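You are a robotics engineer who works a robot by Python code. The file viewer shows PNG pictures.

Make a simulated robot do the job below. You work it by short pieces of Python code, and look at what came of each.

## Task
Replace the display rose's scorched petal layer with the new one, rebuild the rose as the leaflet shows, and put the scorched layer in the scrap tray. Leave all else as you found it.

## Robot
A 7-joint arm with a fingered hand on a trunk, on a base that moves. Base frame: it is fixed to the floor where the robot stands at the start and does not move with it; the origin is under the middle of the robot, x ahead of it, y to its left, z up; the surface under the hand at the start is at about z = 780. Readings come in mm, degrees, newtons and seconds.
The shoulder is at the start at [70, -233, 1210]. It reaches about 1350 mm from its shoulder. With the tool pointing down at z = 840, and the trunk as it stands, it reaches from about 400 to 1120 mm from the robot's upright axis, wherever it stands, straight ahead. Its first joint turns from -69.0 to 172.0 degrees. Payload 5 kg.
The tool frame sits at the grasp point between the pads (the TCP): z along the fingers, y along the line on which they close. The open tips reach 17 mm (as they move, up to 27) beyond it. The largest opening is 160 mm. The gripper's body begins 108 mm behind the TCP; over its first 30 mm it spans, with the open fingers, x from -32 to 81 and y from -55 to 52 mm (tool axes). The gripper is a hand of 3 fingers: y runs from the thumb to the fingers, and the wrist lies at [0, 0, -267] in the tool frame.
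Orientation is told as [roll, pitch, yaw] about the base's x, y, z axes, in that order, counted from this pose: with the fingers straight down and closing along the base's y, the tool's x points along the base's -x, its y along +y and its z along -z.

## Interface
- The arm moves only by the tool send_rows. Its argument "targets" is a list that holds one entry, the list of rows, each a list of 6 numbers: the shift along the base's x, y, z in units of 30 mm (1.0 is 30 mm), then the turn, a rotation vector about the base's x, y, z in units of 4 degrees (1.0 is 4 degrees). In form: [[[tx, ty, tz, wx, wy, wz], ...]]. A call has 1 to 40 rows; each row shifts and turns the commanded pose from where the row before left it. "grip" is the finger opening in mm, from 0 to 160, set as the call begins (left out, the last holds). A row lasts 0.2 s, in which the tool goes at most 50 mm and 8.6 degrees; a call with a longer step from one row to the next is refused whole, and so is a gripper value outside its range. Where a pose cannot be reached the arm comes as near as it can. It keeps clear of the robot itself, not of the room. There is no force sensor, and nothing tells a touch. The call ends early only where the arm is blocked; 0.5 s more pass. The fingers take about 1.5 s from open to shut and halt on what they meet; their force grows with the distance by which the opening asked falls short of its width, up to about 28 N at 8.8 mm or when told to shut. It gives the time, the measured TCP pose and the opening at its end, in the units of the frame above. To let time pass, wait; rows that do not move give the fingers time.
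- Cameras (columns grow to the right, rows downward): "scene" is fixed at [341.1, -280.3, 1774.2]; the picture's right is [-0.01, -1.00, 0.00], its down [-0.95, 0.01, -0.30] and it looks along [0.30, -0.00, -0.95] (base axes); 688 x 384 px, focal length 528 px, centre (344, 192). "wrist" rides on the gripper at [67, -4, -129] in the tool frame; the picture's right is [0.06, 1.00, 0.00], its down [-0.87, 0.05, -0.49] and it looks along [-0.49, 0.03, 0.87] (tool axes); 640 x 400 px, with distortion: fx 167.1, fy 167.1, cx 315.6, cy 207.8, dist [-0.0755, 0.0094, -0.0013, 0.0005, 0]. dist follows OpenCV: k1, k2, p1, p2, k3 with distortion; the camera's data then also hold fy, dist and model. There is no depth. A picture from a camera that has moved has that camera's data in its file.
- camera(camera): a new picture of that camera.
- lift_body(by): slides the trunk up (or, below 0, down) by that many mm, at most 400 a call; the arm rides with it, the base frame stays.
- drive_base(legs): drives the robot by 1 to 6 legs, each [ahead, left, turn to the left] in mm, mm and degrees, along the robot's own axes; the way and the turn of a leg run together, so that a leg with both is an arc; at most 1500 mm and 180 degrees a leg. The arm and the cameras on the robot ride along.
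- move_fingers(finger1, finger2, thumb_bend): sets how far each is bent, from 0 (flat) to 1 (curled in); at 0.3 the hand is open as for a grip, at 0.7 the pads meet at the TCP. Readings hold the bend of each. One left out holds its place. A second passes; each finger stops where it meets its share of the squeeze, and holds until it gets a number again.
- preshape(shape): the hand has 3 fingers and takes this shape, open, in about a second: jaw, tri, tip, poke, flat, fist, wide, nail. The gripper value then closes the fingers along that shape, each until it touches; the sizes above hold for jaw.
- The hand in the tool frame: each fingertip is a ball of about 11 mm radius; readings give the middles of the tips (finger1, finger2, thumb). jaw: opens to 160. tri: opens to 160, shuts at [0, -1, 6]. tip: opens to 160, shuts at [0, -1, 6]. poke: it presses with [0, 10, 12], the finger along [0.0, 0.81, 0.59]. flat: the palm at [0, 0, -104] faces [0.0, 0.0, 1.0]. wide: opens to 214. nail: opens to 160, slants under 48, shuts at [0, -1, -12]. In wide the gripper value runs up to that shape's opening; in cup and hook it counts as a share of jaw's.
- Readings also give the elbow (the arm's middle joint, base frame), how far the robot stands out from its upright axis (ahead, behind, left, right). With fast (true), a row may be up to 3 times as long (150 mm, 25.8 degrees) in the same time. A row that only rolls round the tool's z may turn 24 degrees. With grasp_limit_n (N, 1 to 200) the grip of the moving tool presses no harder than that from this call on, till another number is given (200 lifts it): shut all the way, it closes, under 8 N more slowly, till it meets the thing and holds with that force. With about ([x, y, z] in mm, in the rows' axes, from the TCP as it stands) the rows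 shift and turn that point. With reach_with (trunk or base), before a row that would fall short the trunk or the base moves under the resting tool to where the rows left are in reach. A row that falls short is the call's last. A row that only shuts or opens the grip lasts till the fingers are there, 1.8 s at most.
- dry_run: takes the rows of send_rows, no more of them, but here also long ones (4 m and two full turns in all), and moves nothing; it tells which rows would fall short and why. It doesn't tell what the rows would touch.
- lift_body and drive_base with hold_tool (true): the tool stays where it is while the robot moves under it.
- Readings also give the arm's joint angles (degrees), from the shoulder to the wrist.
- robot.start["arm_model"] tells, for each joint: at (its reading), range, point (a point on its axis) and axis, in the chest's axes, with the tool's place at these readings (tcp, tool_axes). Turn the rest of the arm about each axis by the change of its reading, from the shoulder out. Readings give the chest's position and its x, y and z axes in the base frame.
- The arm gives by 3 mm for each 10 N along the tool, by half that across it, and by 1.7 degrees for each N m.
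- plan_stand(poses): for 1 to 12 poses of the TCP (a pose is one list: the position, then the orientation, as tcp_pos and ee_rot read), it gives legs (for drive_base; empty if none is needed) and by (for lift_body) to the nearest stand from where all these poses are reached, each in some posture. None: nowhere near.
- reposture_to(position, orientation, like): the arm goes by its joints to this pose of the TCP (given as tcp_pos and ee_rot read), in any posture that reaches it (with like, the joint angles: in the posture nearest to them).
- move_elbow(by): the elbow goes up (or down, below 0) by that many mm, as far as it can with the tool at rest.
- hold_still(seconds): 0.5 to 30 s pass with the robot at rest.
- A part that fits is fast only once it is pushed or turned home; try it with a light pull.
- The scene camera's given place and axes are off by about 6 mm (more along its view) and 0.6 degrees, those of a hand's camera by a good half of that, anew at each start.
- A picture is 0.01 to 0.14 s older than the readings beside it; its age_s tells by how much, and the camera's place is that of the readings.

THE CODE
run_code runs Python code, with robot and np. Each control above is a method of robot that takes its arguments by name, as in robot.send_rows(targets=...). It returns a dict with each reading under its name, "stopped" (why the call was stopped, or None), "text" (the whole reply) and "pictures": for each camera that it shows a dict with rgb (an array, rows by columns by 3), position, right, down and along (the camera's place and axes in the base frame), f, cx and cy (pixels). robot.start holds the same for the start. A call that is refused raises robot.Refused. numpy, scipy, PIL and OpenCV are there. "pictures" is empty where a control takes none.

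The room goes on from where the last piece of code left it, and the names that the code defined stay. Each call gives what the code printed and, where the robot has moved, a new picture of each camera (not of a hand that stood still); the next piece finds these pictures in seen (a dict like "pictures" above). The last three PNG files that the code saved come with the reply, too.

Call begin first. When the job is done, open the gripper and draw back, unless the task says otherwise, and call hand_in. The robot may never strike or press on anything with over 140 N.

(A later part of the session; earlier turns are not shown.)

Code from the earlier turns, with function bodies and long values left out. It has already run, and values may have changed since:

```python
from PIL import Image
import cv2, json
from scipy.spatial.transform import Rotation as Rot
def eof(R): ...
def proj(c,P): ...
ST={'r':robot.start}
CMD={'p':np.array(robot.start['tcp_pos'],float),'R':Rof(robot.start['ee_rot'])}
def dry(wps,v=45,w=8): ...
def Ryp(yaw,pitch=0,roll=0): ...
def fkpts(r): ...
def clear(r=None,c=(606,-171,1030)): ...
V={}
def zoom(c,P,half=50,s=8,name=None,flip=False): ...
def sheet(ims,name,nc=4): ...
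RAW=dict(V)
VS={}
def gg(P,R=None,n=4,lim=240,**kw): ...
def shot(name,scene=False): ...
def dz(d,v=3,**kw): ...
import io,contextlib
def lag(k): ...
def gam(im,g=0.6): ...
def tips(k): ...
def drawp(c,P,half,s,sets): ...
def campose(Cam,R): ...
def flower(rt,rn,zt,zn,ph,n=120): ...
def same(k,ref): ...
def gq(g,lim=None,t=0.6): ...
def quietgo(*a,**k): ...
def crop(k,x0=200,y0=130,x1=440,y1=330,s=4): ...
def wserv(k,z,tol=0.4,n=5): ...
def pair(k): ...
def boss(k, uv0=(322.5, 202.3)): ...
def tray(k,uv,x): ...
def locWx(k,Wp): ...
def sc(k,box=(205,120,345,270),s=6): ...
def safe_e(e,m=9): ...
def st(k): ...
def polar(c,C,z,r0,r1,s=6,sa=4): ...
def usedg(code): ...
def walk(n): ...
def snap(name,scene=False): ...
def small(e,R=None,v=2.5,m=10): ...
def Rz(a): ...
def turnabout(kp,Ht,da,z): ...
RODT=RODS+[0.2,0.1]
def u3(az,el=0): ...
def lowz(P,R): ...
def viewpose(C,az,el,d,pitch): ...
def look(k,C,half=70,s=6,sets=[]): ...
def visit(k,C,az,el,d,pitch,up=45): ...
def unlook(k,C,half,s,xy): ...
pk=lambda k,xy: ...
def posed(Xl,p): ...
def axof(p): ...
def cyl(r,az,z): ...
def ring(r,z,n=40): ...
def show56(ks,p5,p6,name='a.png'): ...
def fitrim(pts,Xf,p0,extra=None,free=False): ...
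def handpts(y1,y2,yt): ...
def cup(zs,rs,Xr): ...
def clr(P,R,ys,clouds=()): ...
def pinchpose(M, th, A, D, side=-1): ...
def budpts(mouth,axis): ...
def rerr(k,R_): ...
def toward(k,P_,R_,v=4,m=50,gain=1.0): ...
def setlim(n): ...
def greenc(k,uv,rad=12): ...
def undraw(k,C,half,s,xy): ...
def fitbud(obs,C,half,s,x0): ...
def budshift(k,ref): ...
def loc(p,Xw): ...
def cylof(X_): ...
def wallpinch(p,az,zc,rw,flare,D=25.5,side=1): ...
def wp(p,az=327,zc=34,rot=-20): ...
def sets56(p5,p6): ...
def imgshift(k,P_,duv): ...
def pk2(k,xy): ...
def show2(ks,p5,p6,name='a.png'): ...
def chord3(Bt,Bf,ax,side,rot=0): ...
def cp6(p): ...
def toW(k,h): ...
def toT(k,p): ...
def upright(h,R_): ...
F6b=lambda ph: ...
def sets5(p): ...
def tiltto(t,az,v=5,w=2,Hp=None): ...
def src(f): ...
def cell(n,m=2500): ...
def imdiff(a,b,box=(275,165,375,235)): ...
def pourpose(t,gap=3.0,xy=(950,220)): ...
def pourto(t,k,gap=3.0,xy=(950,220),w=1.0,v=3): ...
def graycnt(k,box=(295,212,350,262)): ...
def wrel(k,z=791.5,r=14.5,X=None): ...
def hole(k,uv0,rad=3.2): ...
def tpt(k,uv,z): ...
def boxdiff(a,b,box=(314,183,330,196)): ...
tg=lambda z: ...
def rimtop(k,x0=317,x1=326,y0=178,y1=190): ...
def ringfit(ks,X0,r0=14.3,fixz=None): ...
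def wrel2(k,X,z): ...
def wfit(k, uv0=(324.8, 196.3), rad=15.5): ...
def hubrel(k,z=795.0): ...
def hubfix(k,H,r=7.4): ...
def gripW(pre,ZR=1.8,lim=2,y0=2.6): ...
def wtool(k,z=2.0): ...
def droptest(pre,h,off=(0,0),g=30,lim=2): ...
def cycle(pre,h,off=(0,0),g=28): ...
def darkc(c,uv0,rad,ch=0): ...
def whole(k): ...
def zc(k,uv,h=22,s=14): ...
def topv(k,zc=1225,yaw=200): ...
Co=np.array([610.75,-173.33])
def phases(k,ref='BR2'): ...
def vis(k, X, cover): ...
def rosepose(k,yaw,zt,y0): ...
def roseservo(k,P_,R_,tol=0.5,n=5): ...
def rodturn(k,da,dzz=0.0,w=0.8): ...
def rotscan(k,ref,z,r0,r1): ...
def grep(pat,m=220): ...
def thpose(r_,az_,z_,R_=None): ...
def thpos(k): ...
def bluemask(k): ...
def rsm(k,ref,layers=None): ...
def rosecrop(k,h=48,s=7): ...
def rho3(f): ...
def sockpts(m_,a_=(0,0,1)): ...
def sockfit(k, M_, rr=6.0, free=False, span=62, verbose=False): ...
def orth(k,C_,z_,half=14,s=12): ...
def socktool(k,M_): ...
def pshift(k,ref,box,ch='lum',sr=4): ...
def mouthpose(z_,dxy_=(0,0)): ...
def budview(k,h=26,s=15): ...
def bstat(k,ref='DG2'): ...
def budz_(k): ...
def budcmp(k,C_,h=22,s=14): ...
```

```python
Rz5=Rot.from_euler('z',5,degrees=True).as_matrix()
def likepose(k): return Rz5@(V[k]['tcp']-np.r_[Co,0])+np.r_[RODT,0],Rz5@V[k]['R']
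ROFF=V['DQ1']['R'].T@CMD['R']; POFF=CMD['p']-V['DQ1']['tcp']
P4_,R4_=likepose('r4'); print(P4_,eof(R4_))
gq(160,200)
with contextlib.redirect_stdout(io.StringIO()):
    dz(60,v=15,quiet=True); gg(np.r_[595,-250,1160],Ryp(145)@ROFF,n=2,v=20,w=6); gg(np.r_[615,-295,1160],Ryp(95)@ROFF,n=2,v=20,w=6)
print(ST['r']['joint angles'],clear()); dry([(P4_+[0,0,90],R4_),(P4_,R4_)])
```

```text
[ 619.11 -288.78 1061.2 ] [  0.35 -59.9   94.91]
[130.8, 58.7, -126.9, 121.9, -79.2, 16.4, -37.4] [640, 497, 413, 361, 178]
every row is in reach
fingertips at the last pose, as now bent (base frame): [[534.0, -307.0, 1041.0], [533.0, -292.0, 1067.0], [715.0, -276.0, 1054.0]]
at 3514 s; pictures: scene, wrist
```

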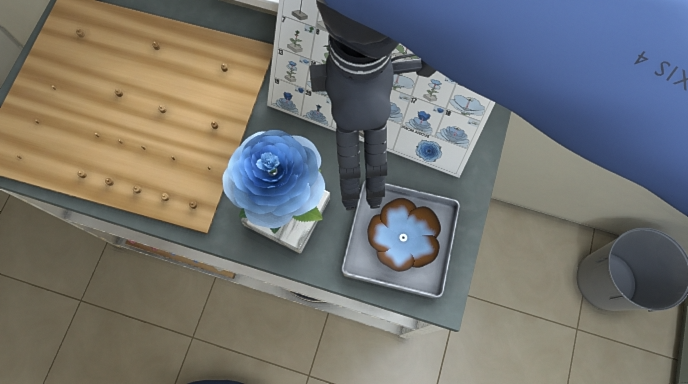

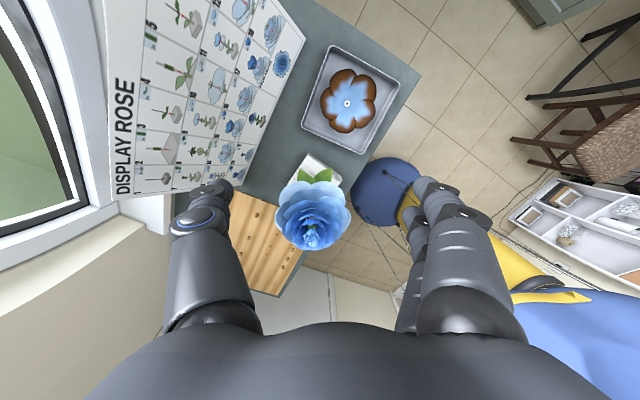

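```python
with contextlib.redirect_stdout(io.StringIO()):
    gg(P4_+[0,0,90]+POFF,R4_@ROFF,n=4,v=15,w=4)
shot('DR0',True); print(ST['r']['joint angles'],clear(),ST['r']['elbow'],V['DR0']['tcp']-P4_,rerr('DR0',R4_))
quietgo(CMD['p']+P4_+[0,0,30]-V['DR0']['tcp'],R4_@V['DR0']['R'].T@CMD['R'],v=10); shot('DR1',True); print(clear(),V['DR1']['tcp']-P4_)
toward('DR1',P4_,R4_,v=6,m=40); shot('DR2',True); print(clear(),V['DR2']['tcp']-P4_,rerr('DR2',R4_))
def vplane(k,C_,az_,half=85,z0=940,z1=1085,s=5):
    u_=np.arange(-half,half,1/s); z_=np.arange(z1,z0,-1/s); U_,Z_=np.meshgrid(u_,z_); d_=np.array([np.cos(np.radians(az_)),np.sin(np.radians(az_))])
    P_=np.stack([C_[0]+U_*d_[0],C_[1]+U_*d_[1],Z_],-1); uv=proj(V[k],P_.reshape(-1,3)).reshape(*U_.shape,2).astype(np.float32)
    im=np.array(gam(Image.fromarray(cv2.remap(V[k]['rgb'],uv[...,0],uv[...,1],cv2.INTER_CUBIC)),1.3))
    for t in range(950,1085,10):
        y_=int((z1-t)*s); im[y_,::6]=(255,0,0); cv2.putText(im,str(t),(2,y_-2),0,0.4,(255,0,0),1)
    return Image.fromarray(im)
sheet([vplane('r4',Co,0),vplane('DR2',RODT,5)],'a.png',2)
```

```text
[112.3, 79.5, -119.4, 106.6, -49.9, 55.5, -52.0] [647, 497, 431, 377, 170] [196.8, -682.0, 1431.5] [ 1.22 -0.86 90.91] [-0.12 -0.13 -0.31]
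[643, 460, 398, 343, 131] [-0.61  0.14 30.11]
[643, 445, 385, 330, 120] [0.56 0.43 1.16] [0.24 0.13 0.07]
at 3524 s; pictures: scene, wrist, a.png
```

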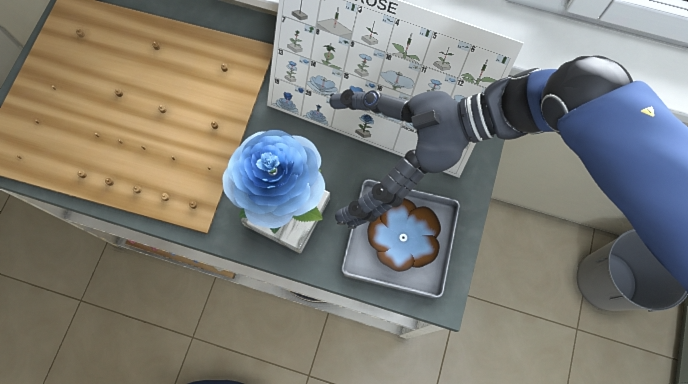

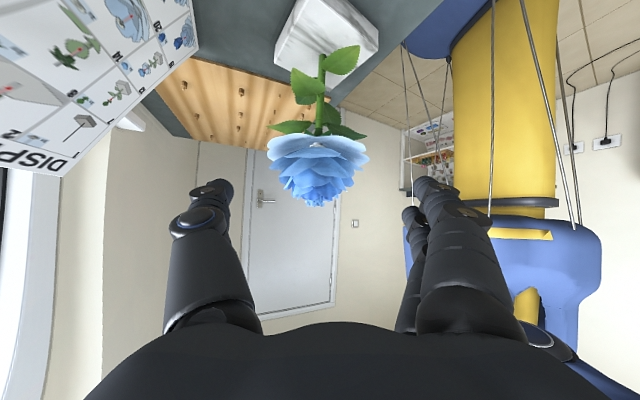

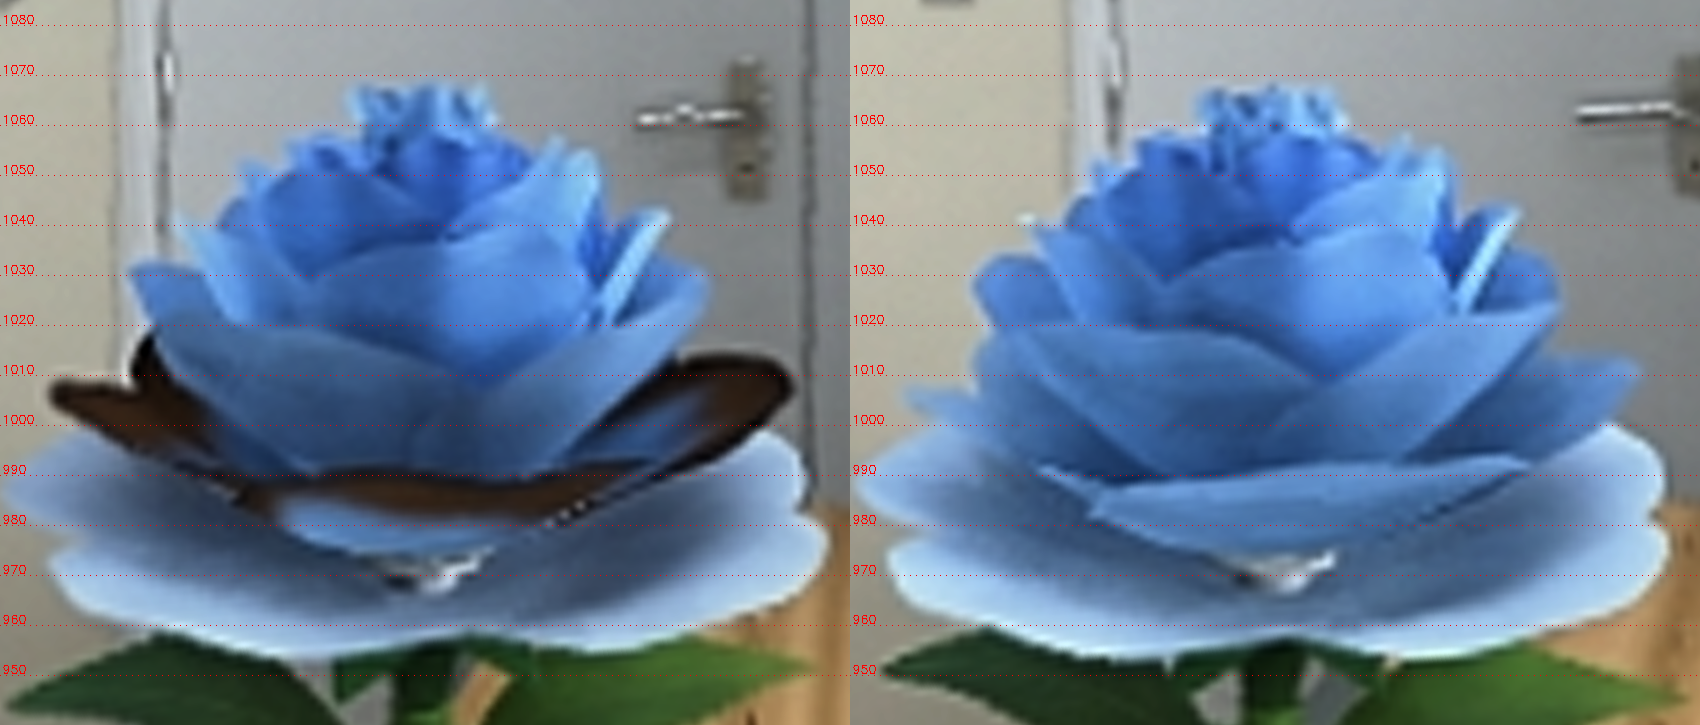

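```python
sheet([vplane('r4',Co,0,half=110,z0=770,z1=1085,s=3),vplane('DR2',RODT,5,half=110,z0=770,z1=1085,s=3)],'a.png',2)
k0=[k_ for k_ in ('h_jaw_100','r4','r5','b0','top0') if k_ in VS]; print(k0)
sheet([Image.fromarray(I_).resize((1376,768),Image.BICUBIC) for I_ in (robot.start['pictures']['scene']['rgb'],VS['DR2']['rgb'])],'b.png',1)
sheet([zoom(c_,(283,200),62,7) for c_ in (VS['r4'],VS['DR2'])],'c.png',2)
```

```text
['h_jaw_100']
Traceback (most recent call last):
  File "code443", line 4, in <module>
    sheet([zoom(c_,(283,200),62,7) for c_ in (VS['r4'],VS['DR2'])],'c.png',2)
                                              ~~^^^^^^
KeyError: 'r4'
at 3524 s; pictures: a.png, b.png
```

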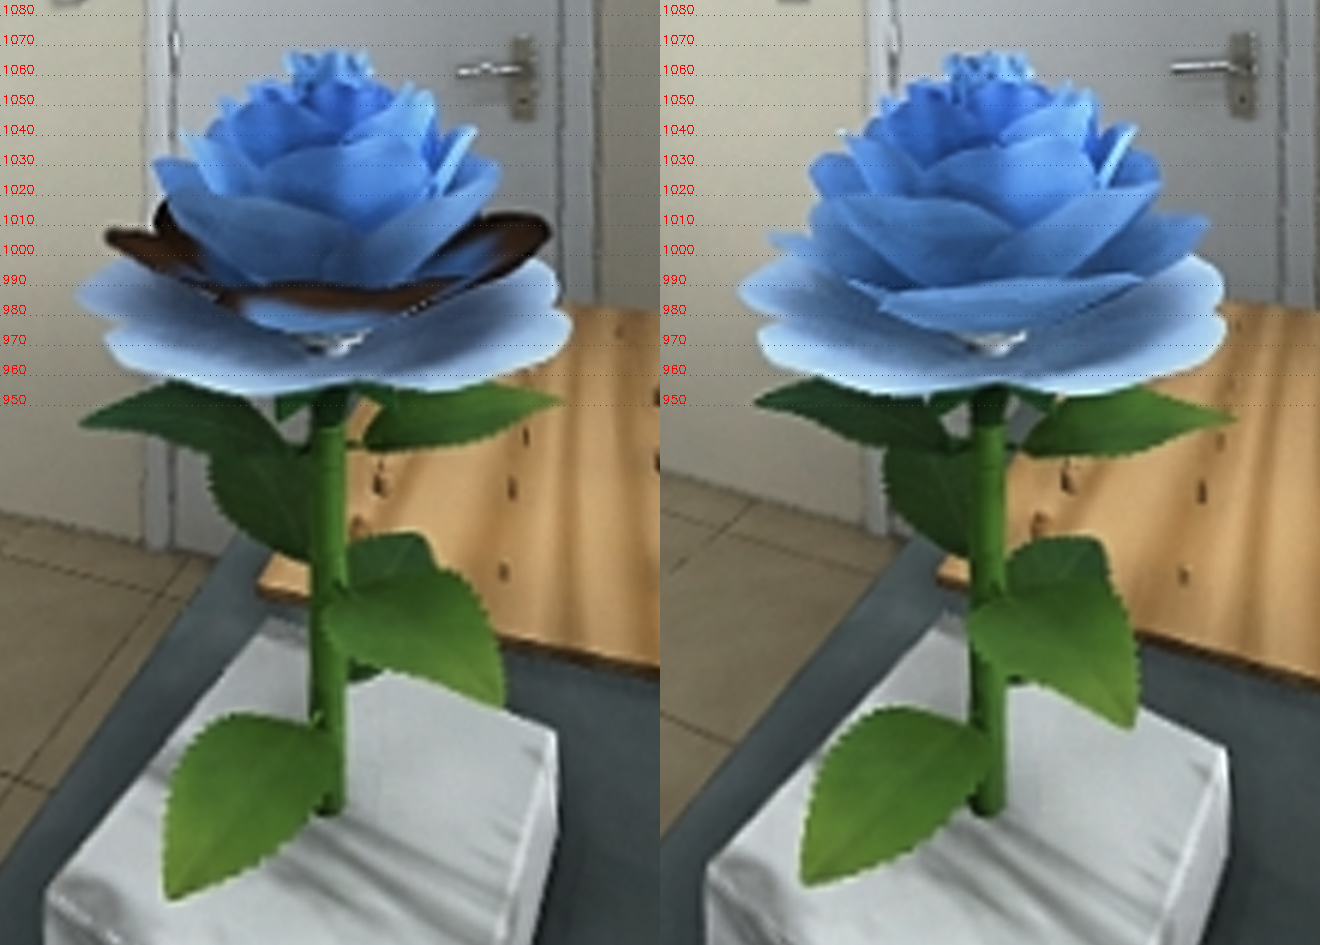

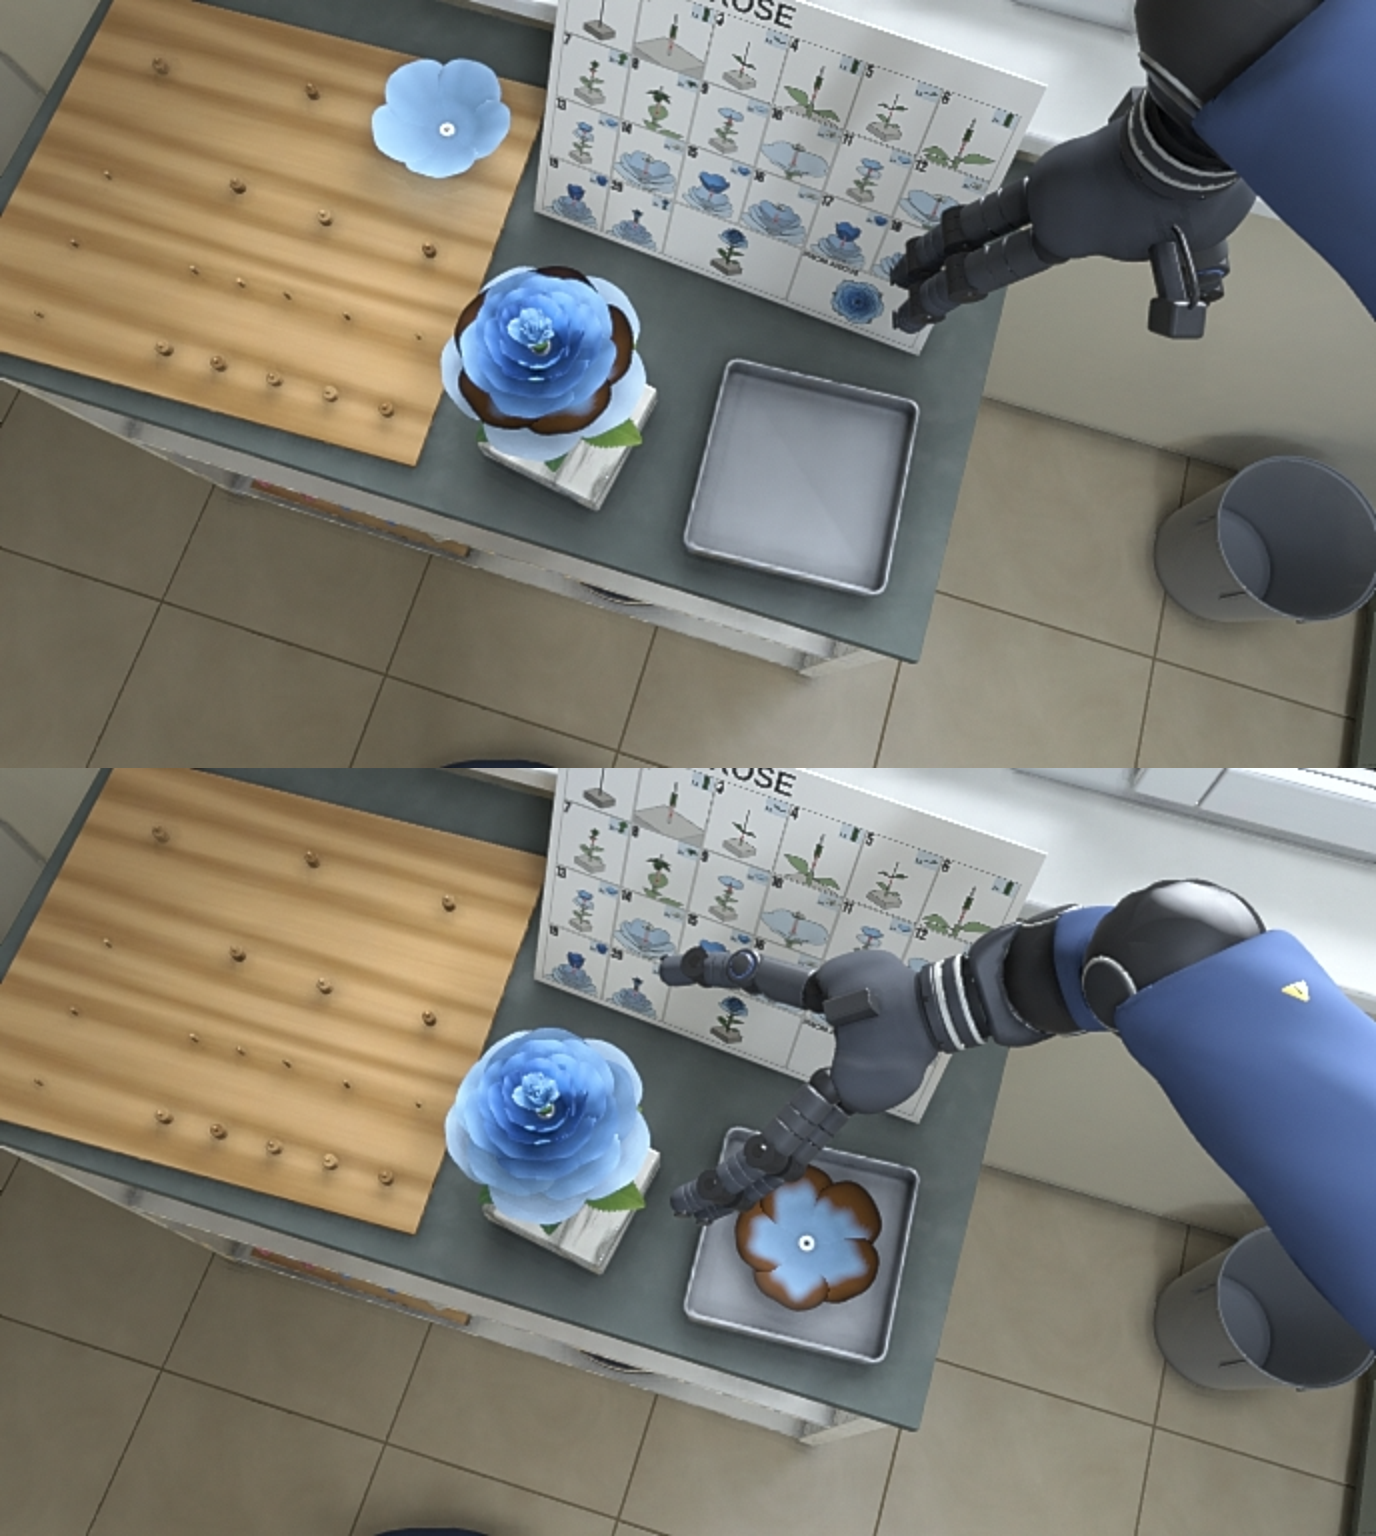

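```python
def edgepolar(k,C_,z_,r0,r1):
    A=np.array(polar(V[k],C_,z_,r0,r1+8,s=4,sa=4)).astype(np.float32)[32:]; g=np.log(A[...,0]+15); g=cv2.GaussianBlur(g,(0,0),2.5)
    gx=cv2.Sobel(g,cv2.CV_32F,1,0); gy=cv2.Sobel(g,cv2.CV_32F,0,1); m_=np.sqrt(np.hypot(gx,gy)); return m_-m_.mean(1,keepdims=True)
for nm,z_,r0,r1 in (('L6',1057,21,29),('L5',1051,30,39),('L4',1041,40,50),('L3',1028,51,63),('L2',1010,64,76),('L1',990,76,90)):
    A=edgepolar('top0',Co,z_,r0,r1); B=edgepolar('DQ1',RODT,z_,r0,r1)
    c_=np.array([(np.roll(A,s_,1)*B).sum() for s_ in range(1440)])/np.sqrt((A*A).sum()*(B*B).sum())
    pk=[]
    for j in range(5):
        idx=(np.arange(-60,100)+288*j)%1440; i_=idx[np.argmax(c_[idx])]; pk.append((round((i_/4-72*j+36)%72-36,1),round(float(c_[i_]),2)))
    f_=c_.reshape(5,288).mean(0); print(nm,'fold',(np.argmax(f_)/4+36)%72-36,pk)
sheet([gam(polar(V['DQ1'],RODT,1056,18,50,s=8,sa=5),1.0),gam(polar(V['top0'],Co,1056,18,50,s=8,sa=5),1.0),polar(V['DQ1'],RODT,1020,45,90,s=6,sa=5),polar(V['top0'],Co,1020,45,90,s=6,sa=5)],'a.png',1)
```

```text
L6 fold 2.5 [(np.float64(11.2), 0.38), (np.float64(0.5), 0.09), (np.float64(1.2), -0.0), (np.float64(10.8), 0.01), (np.float64(1.8), 0.17)]
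L5 fold 4.75 [(np.float64(3.8), 0.58), (np.float64(10.2), 0.2), (np.float64(0.0), -0.07), (np.float64(6.2), -0.16), (np.float64(7.0), 0.1)]
L4 fold -1.0 [(np.float64(6.5), 0.54), (np.float64(-3.5), 0.1), (np.float64(-3.2), 0.06), (np.float64(0.8), -0.04), (np.float64(-3.8), 0.11)]
L3 fold 5.25 [(np.float64(6.0), 0.34), (np.float64(4.2), 0.22), (np.float64(6.0), 0.21), (np.float64(4.8), 0.18), (np.float64(5.2), 0.2)]
L2 fold 6.0 [(np.float64(6.8), 0.3), (np.float64(5.8), 0.26), (np.float64(6.8), 0.26), (np.float64(5.8), 0.29), (np.float64(5.0), 0.27)]
L1 fold 2.25 [(np.float64(1.0), 0.48), (np.float64(3.8), 0.25), (np.float64(3.5), 0.16), (np.float64(2.0), 0.2), (np.float64(2.8), 0.27)]
at 3524 s; pictures: a.png
```

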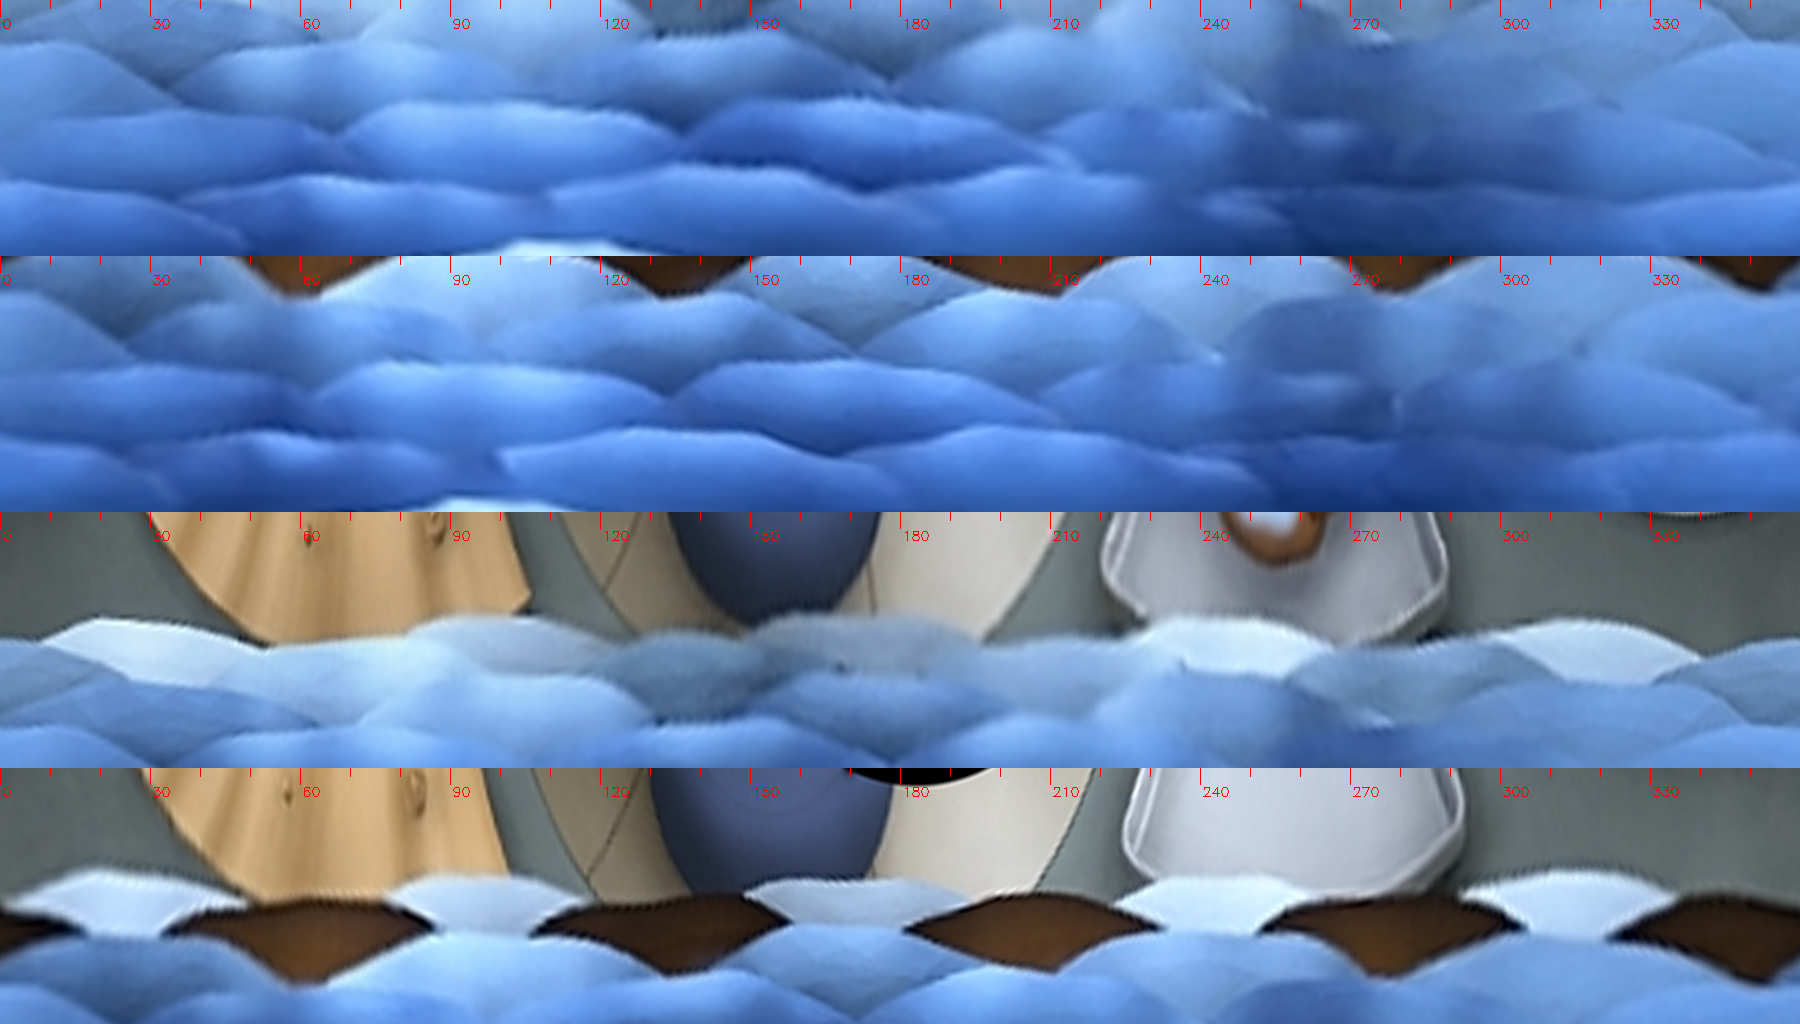

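```python
with contextlib.redirect_stdout(io.StringIO()):
    dz(100,v=12,quiet=True); gg(np.r_[615,-295,1165],Ryp(95)@ROFF,n=4,v=15,w=4); gg(np.r_[600,-250,1165],Ryp(147)@ROFF,n=2,v=20,w=6); gg(np.r_[RODT,1150]+POFF,Ryp(199.5)@ROFF,n=2,v=20,w=6)
print(ST['r']['joint angles'],clear()); gq(26,200,1.4); shot('DS0',True); lag('DS0')
X6s=flower(27,25,43,36,73.5)+np.r_[RODT,1016.8]; X5s=flower(36.5,33,48,38,31)+np.r_[RODT,1006.7]; X4s=flower(47,43,49,38,70)+np.r_[RODT,996.3]
LAY=[(X6s,np.r_[RODT,1016.8]),(X5s,np.r_[RODT,1006.7]),(X4s,np.r_[RODT,996.3])]
Pk,Rk=rosepose('',199.5,1071.0,1.9); print(V['DS0']['tcp']-Pk,ST['r']['fingertips'])
toward('DS0',Pk+[0,0,24],Rk,v=8,m=65); shot('DS1',True); lag('DS1'); print(V['DS1']['tcp']-Pk)
toward('DS1',Pk+[0,0,10],Rk,v=3,m=20); shot('DS2',True); lag('DS2'); print(V['DS2']['tcp']-Pk,tips('DS2'))
kp='DS2'
for i,h_ in enumerate((5,2,0)):
    toward(kp,Pk+[0,0,h_],Rk,v=1.5,m=7,gain=0.9); kp='DT%d'%i; shot(kp,True); lag(kp); print((V[kp]['tcp']-Pk).round(1),tips(kp),rsm(kp,'DS2'))
sheet([gam(rosecrop(kp,42,9),0.8),gam(drawp(VS[kp],np.r_[RODT,1050],36,10,[]),0.8)],'a.png',2)
```

```text
[126.9, 47.5, -123.3, 126.2, -72.5, 16.4, -125.9] [629, 482, 391, 336, 125]
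[ 1.34 -0.02 80.44] [[15.3, 23.3, 6.0], [-14.5, 24.0, 5.7], [-0.1, -24.4, 4.9]]
[-0.54 -0.9  22.57]
[-0.08  0.1  10.91] [(26.7, 326, 1076.0), (26.1, 257, 1076.2), (26.3, 108, 1077.0)]
[0.2 1.2 5.1] [(26.3, 328, 1070.1), (25.0, 258, 1070.3), (27.2, 107, 1071.2)] [tilt 0.2 az 76 rot -0.3 n 42] [tilt 0.2 az 89 rot -1.0 n 56] [tilt 0.2 az 56 rot 0.4 n 49]
[-0.3 -0.4  3.3] [(26.8, 325, 1068.3), (26.7, 257, 1068.5), (25.9, 109, 1069.4)] [tilt 0.2 az 13 rot -0.2 n 41] [tilt 0.1 az 22 rot -0.0 n 57] [tilt 0.3 az 10 rot 0.2 n 46]
[-0.   1.  -0.2] [(26.2, 328, 1064.6), (25.3, 257, 1065.1), (27.1, 108, 1066.0)] [tilt 0.9 az 18 rot -1.9 n 39] [tilt 0.4 az 54 rot -0.3 n 49] [tilt 0.3 az 55 rot 0.7 n 41]
at 3552 s; pictures: scene, wrist, a.png
```

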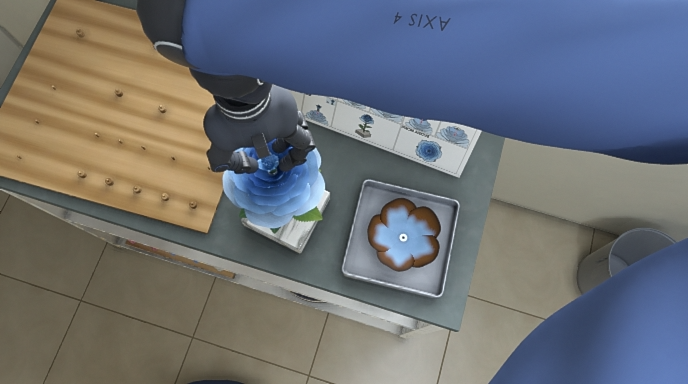

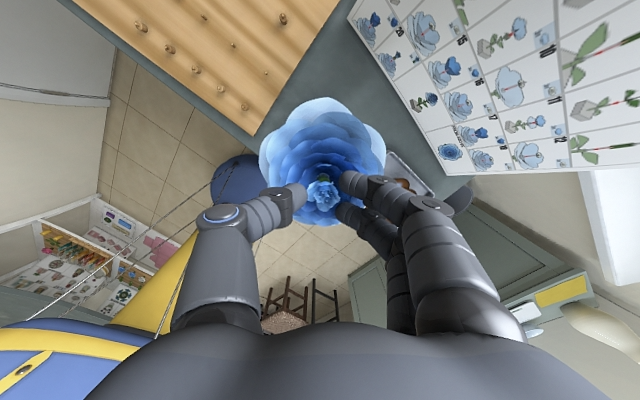

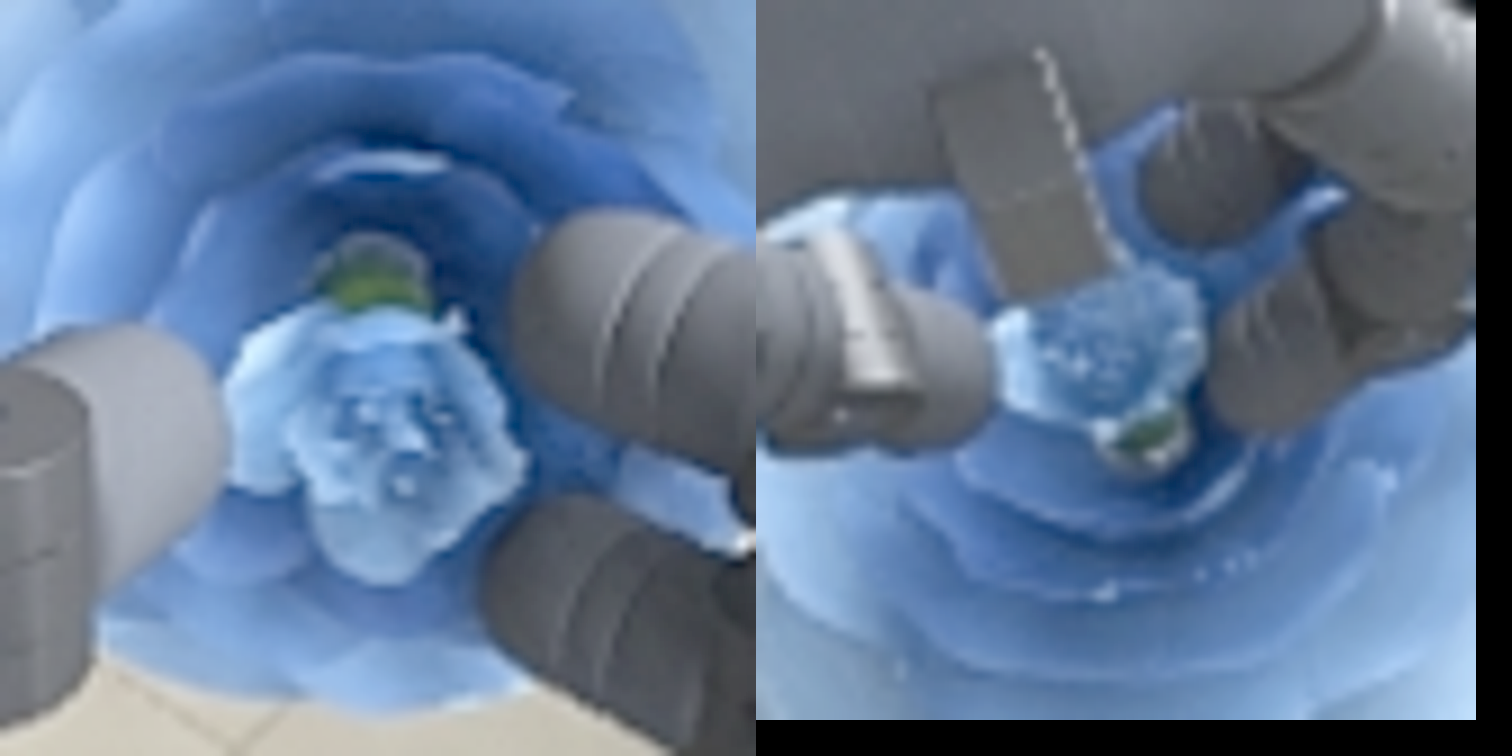

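```python
for yw in (195,191.5,188.3,193):
    P_,R_=rosepose('',yw,1070.9,1.9)
    e_=P_-V[kp]['tcp']; assert np.abs(e_).max()<3
    quietgo(CMD['p']+e_*0.7,R_@V[kp]['R'].T@CMD['R'],v=1,w=0.8); kq=kp; kp='DU%.0f'%(yw*10); shot(kp,True); lag(kp); print(yw,(V[kp]['tcp']-P_).round(1),round(eof(V[kp]['R'])[2]%360,1),rsm(kp,'DT2'))
small([0,0,9],v=2); dz(20,v=8,quiet=True); gq(130,200,1.2); topv('DV1',1228)
print([rotscan('DV1','DQ1',*a_) for a_ in ((1056,20,31),(1050,29,42),(1042,39,54),(1028,51,66),(1010,62,78),(990,74,90))])
def allrot(k):
    for nm,z_,r0,r1 in (('L6',1057,21,29),('L5',1051,30,39),('L4',1041,40,50),('L3',1028,51,63),('L2',1010,64,76),('L1',990,76,90)):
        A=edgepolar('top0',Co,z_,r0,r1); B=edgepolar(k,RODT,z_,r0,r1); ss=np.arange(-60,100)
        c_=np.array([(np.roll(A,s_,1)*B).sum() for s_ in ss])/np.sqrt((A*A).sum()*(B*B).sum()); print(nm,ss[np.argmax(c_)]/4,round(float(c_.max()),2),end=' | ')
allrot('DV1')
sheet([polar(V['DV1'],RODT,1056,18,50,s=8,sa=5),polar(V['top0'],Co,1056,18,50,s=8,sa=5),polar(V['DV1'],RODT,1020,45,90,s=6,sa=5),polar(V['top0'],Co,1020,45,90,s=6,sa=5)],'a.png',1)
```

```text
195 [-0.  -1.  -0.8] 194.8 [tilt 1.6 az 277 rot -1.3 n 46] [tilt 1.1 az 253 rot 0.1 n 49] [tilt 0.8 az 243 rot -0.7 n 43]
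191.5 [-0.  -0.2 -0. ] 191.7 [tilt 1.5 az 293 rot -3.6 n 40] [tilt 0.8 az 255 rot 1.0 n 44] [tilt 0.7 az 253 rot -1.1 n 43]
188.3 [-0.1  0.4 -0. ] 188.1 [tilt 1.9 az 292 rot -4.6 n 29] [tilt 0.8 az 235 rot -0.0 n 44] [tilt 1.3 az 270 rot -1.8 n 37]
193 [-0.  -0.3  0.7] 193.1 [tilt 1.5 az 269 rot -4.9 n 35] [tilt 1.0 az 235 rot -1.5 n 40] [tilt 1.2 az 238 rot -3.3 n 37]
  ERR [ 3.71 -3.38 -4.83]
[ 613.32 -174.45 1227.95]
[-3.25, -3.0, -2.5, -1.25, -1.25, -0.25]
L6 6.75 0.55 | L5 0.5 0.68 | L4 4.5 0.58 | L3 5.0 0.33 | L2 4.75 0.33 | L1 1.25 0.48 |
at 3568 s; pictures: scene, wrist, a.png
```

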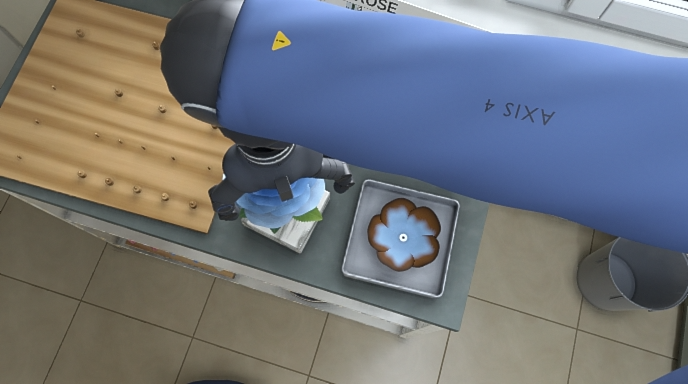

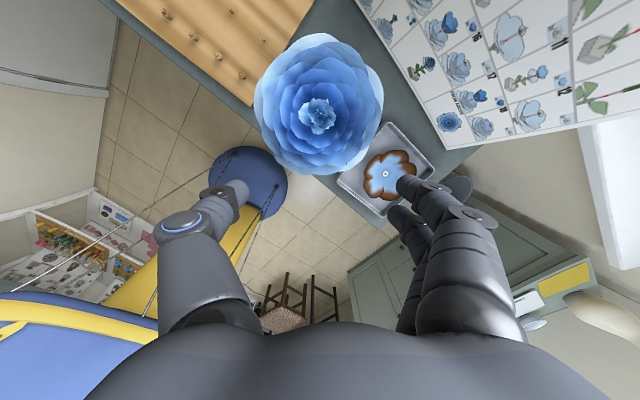

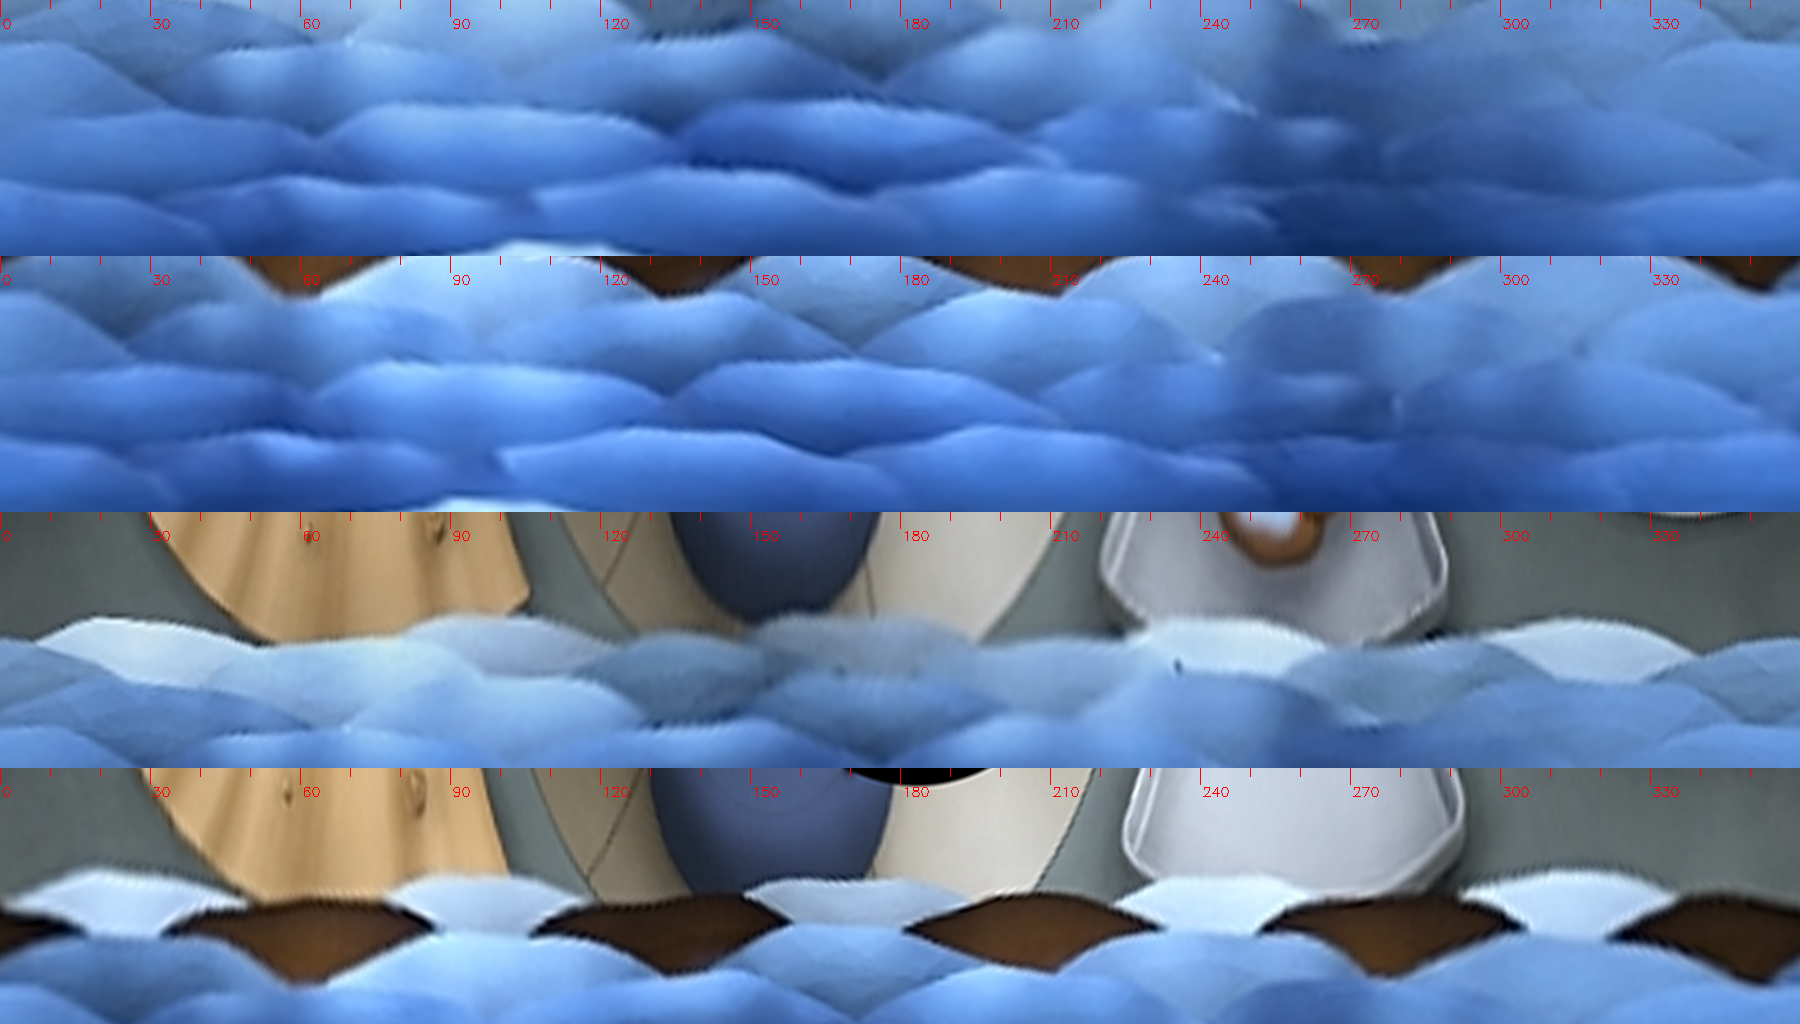

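```python
X6s=flower(27,25,43,36,70)+np.r_[RODT,1016.8]; X5s=flower(36.5,33,48,38,28)+np.r_[RODT,1006.7]; X4s=flower(47,43,49,38,68)+np.r_[RODT,996.3]
LAY=[(X6s,np.r_[RODT,1016.8]),(X5s,np.r_[RODT,1006.7]),(X4s,np.r_[RODT,996.3])]
gq(73,200); P5t,R5t=rosepose('',190,1057.9,1.0)
e_=P5t+[0,0,40]-V['DV1']['tcp']; print(e_); assert abs(e_[2])<6
quietgo(CMD['p']+e_,R5t@V['DV1']['R'].T@CMD['R'],v=8,w=3); shot('DW0',True); lag('DW0'); print(V['DW0']['tcp']-P5t)
toward('DW0',P5t+[0,0,14],R5t,v=4,m=32); shot('DW1',True); lag('DW1'); toward('DW1',P5t+[0,0,4],R5t,v=2,m=14); roseservo('DW2',P5t,R5t,tol=0.6,n=4)
print(rsm('DW2','DW1'),tips('DW2')); ims=[gam(crop('DW2',262,125,382,240,5),0.8)]
for g_ in (67,63.5,60,56):
    gq(g_,1.5,0.8); k_='DX%d'%g_; shot(k_,True); same(k_,'DW2'); print(g_,ST['r']['opening'],rsm(k_,'DW2'),tips(k_)); ims.append(gam(crop(k_,262,125,382,240,5),0.8))
    if ST['r']['opening']>g_+2.0: break
sheet(ims[-3:],'a.png',3)
```

```text
[58.43 28.43  1.69]
[ 0.37 -0.27 39.76]
DW2 err [-0.11  0.18 -0.26] it 2 [0.03 0.03 0.05]
[tilt 0.2 az 9 rot -0.1 n 105] [tilt 0.1 az 2 rot -0.0 n 90] [tilt 0.3 az 5 rot 0.5 n 59] [(47.6, 298, 1053.2), (48.0, 262, 1052.6), (49.9, 99, 1052.8)]
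67 68.5 [tilt 0.9 az 282 rot -0.1 n 110] [tilt 1.3 az 283 rot -0.3 n 83] [tilt 1.0 az 279 rot -0.7 n 56] [(46.9, 299, 1052.1), (46.4, 262, 1052.5), (46.1, 100, 1052.7)]
63.5 64.4 [tilt 1.2 az 292 rot -1.3 n 107] [tilt 1.4 az 297 rot -1.6 n 78] [tilt 1.2 az 291 rot -2.7 n 53] [(44.6, 300, 1051.8), (45.1, 261, 1052.5), (44.8, 98, 1052.7)]
60 61.8 [tilt 1.7 az 289 rot -1.2 n 104] [tilt 1.8 az 303 rot -2.0 n 71] [tilt 1.7 az 290 rot -2.2 n 47] [(43.8, 301, 1051.8), (43.6, 260, 1052.1), (43.6, 100, 1053.4)]
56 61.8 [tilt 1.8 az 289 rot -1.1 n 105] [tilt 1.4 az 313 rot -1.9 n 72] [tilt 1.6 az 297 rot -1.8 n 48] [(43.8, 301, 1051.8), (43.6, 260, 1052.1), (43.6, 100, 1053.4)]
at 3589 s; pictures: scene, wrist, a.png
```

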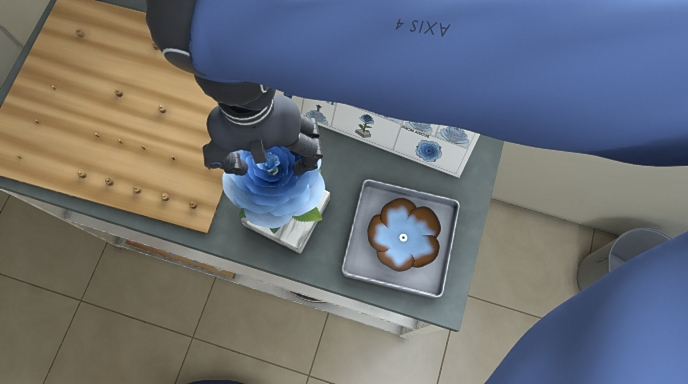

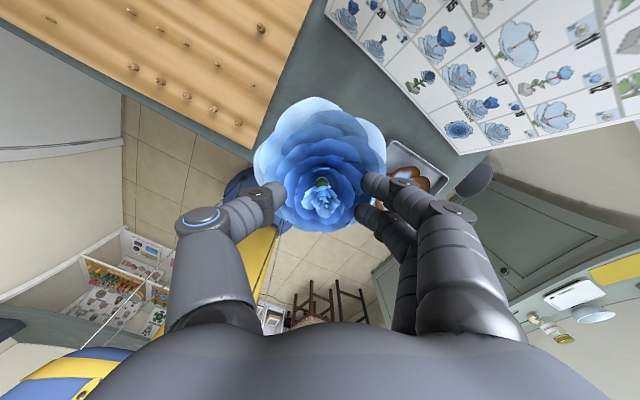

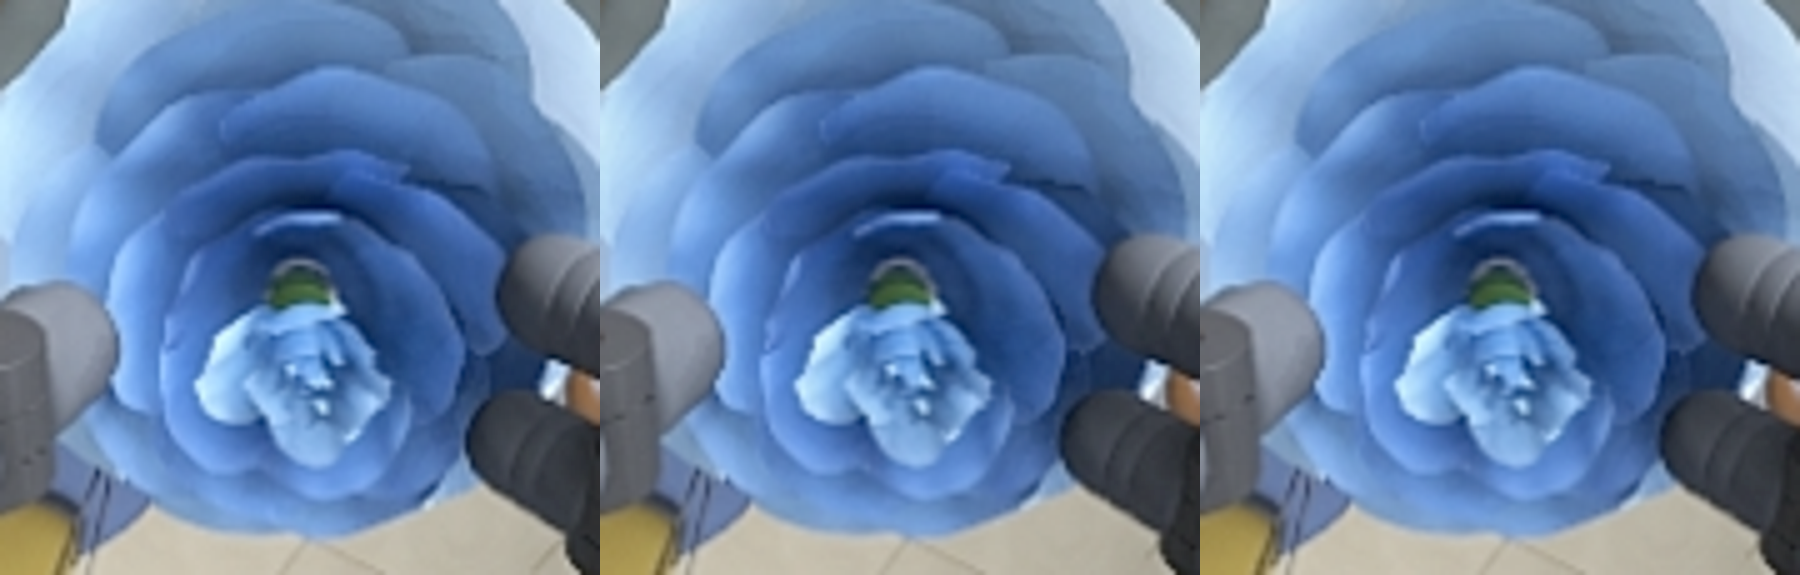

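```python
kp='DX56'; yv=V[kp]['R'][:,1]
small(-0.7*yv,v=1); shot('DY0',True); lag('DY0'); print(V['DY0']['tcp']-V['DW2']['tcp'],ST['r']['opening'],rsm('DY0','DW2')); kp='DY0'
for i in range(2):
    rodturn(kp,3.3); kp='DY%d'%(i+1); shot(kp,True); lag(kp); print((V[kp]['tcp']-V['DW2']['tcp']).round(1),round(eof(V[kp]['R'])[2]%360,1),ST['r']['opening'],rsm(kp,'DW2'))
gq(65,1.5,0.8); gq(69,3,0.8); gq(74,3,0.8); shot('DZ0',True); lag('DZ0'); print(ST['r']['opening'],rsm('DZ0','DW2'))
small([0,0,9],v=1.5); gq(90,200); dz(30,v=8,quiet=True); gq(130,200); topv('DZ1',1228)
print([rotscan('DZ1','DV1',*a_) for a_ in ((1056,20,31),(1050,29,42),(1042,39,54),(1028,51,66),(1010,62,78),(990,74,90))]); allrot('DZ1')
sheet([polar(V['DZ1'],RODT,1056,18,50,s=8,sa=5),polar(V['top0'],Co,1056,18,50,s=8,sa=5),polar(V['DZ1'],RODT,1020,45,90,s=6,sa=5),polar(V['top0'],Co,1020,45,90,s=6,sa=5)],'a.png',1)
```

```text
[0.01 0.13 0.09] 61.8 [tilt 1.6 az 292 rot -1.3 n 103] [tilt 1.6 az 301 rot -2.1 n 73] [tilt 1.4 az 300 rot -1.7 n 48]
[-0.5  1.1  0.5] 193.2 57.6 [tilt 1.6 az 308 rot -0.1 n 102] [tilt 1.2 az 326 rot 1.3 n 71] [tilt 0.9 az 307 rot -1.0 n 45]
[-0.8  0.7  0.4] 196.6 57.5 [tilt 1.6 az 308 rot 0.8 n 93] [tilt 1.5 az 321 rot 3.2 n 57] [tilt 1.2 az 308 rot 1.6 n 42]
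72.9 [tilt 1.2 az 316 rot 0.0 n 106] [tilt 1.4 az 329 rot 2.2 n 81] [tilt 0.9 az 331 rot 0.9 n 53]
  ERR [ 2.9  -3.82 -4.13]
[ 614.56 -175.21 1227.09]
[0.25, 1.75, 1.5, 1.5, 1.0, 0.5]
L6 6.0 0.65 | L5 3.5 0.66 | L4 6.0 0.57 | L3 6.0 0.32 | L2 6.75 0.33 | L1 1.5 0.49 |
at 3607 s; pictures: scene, wrist, a.png
```

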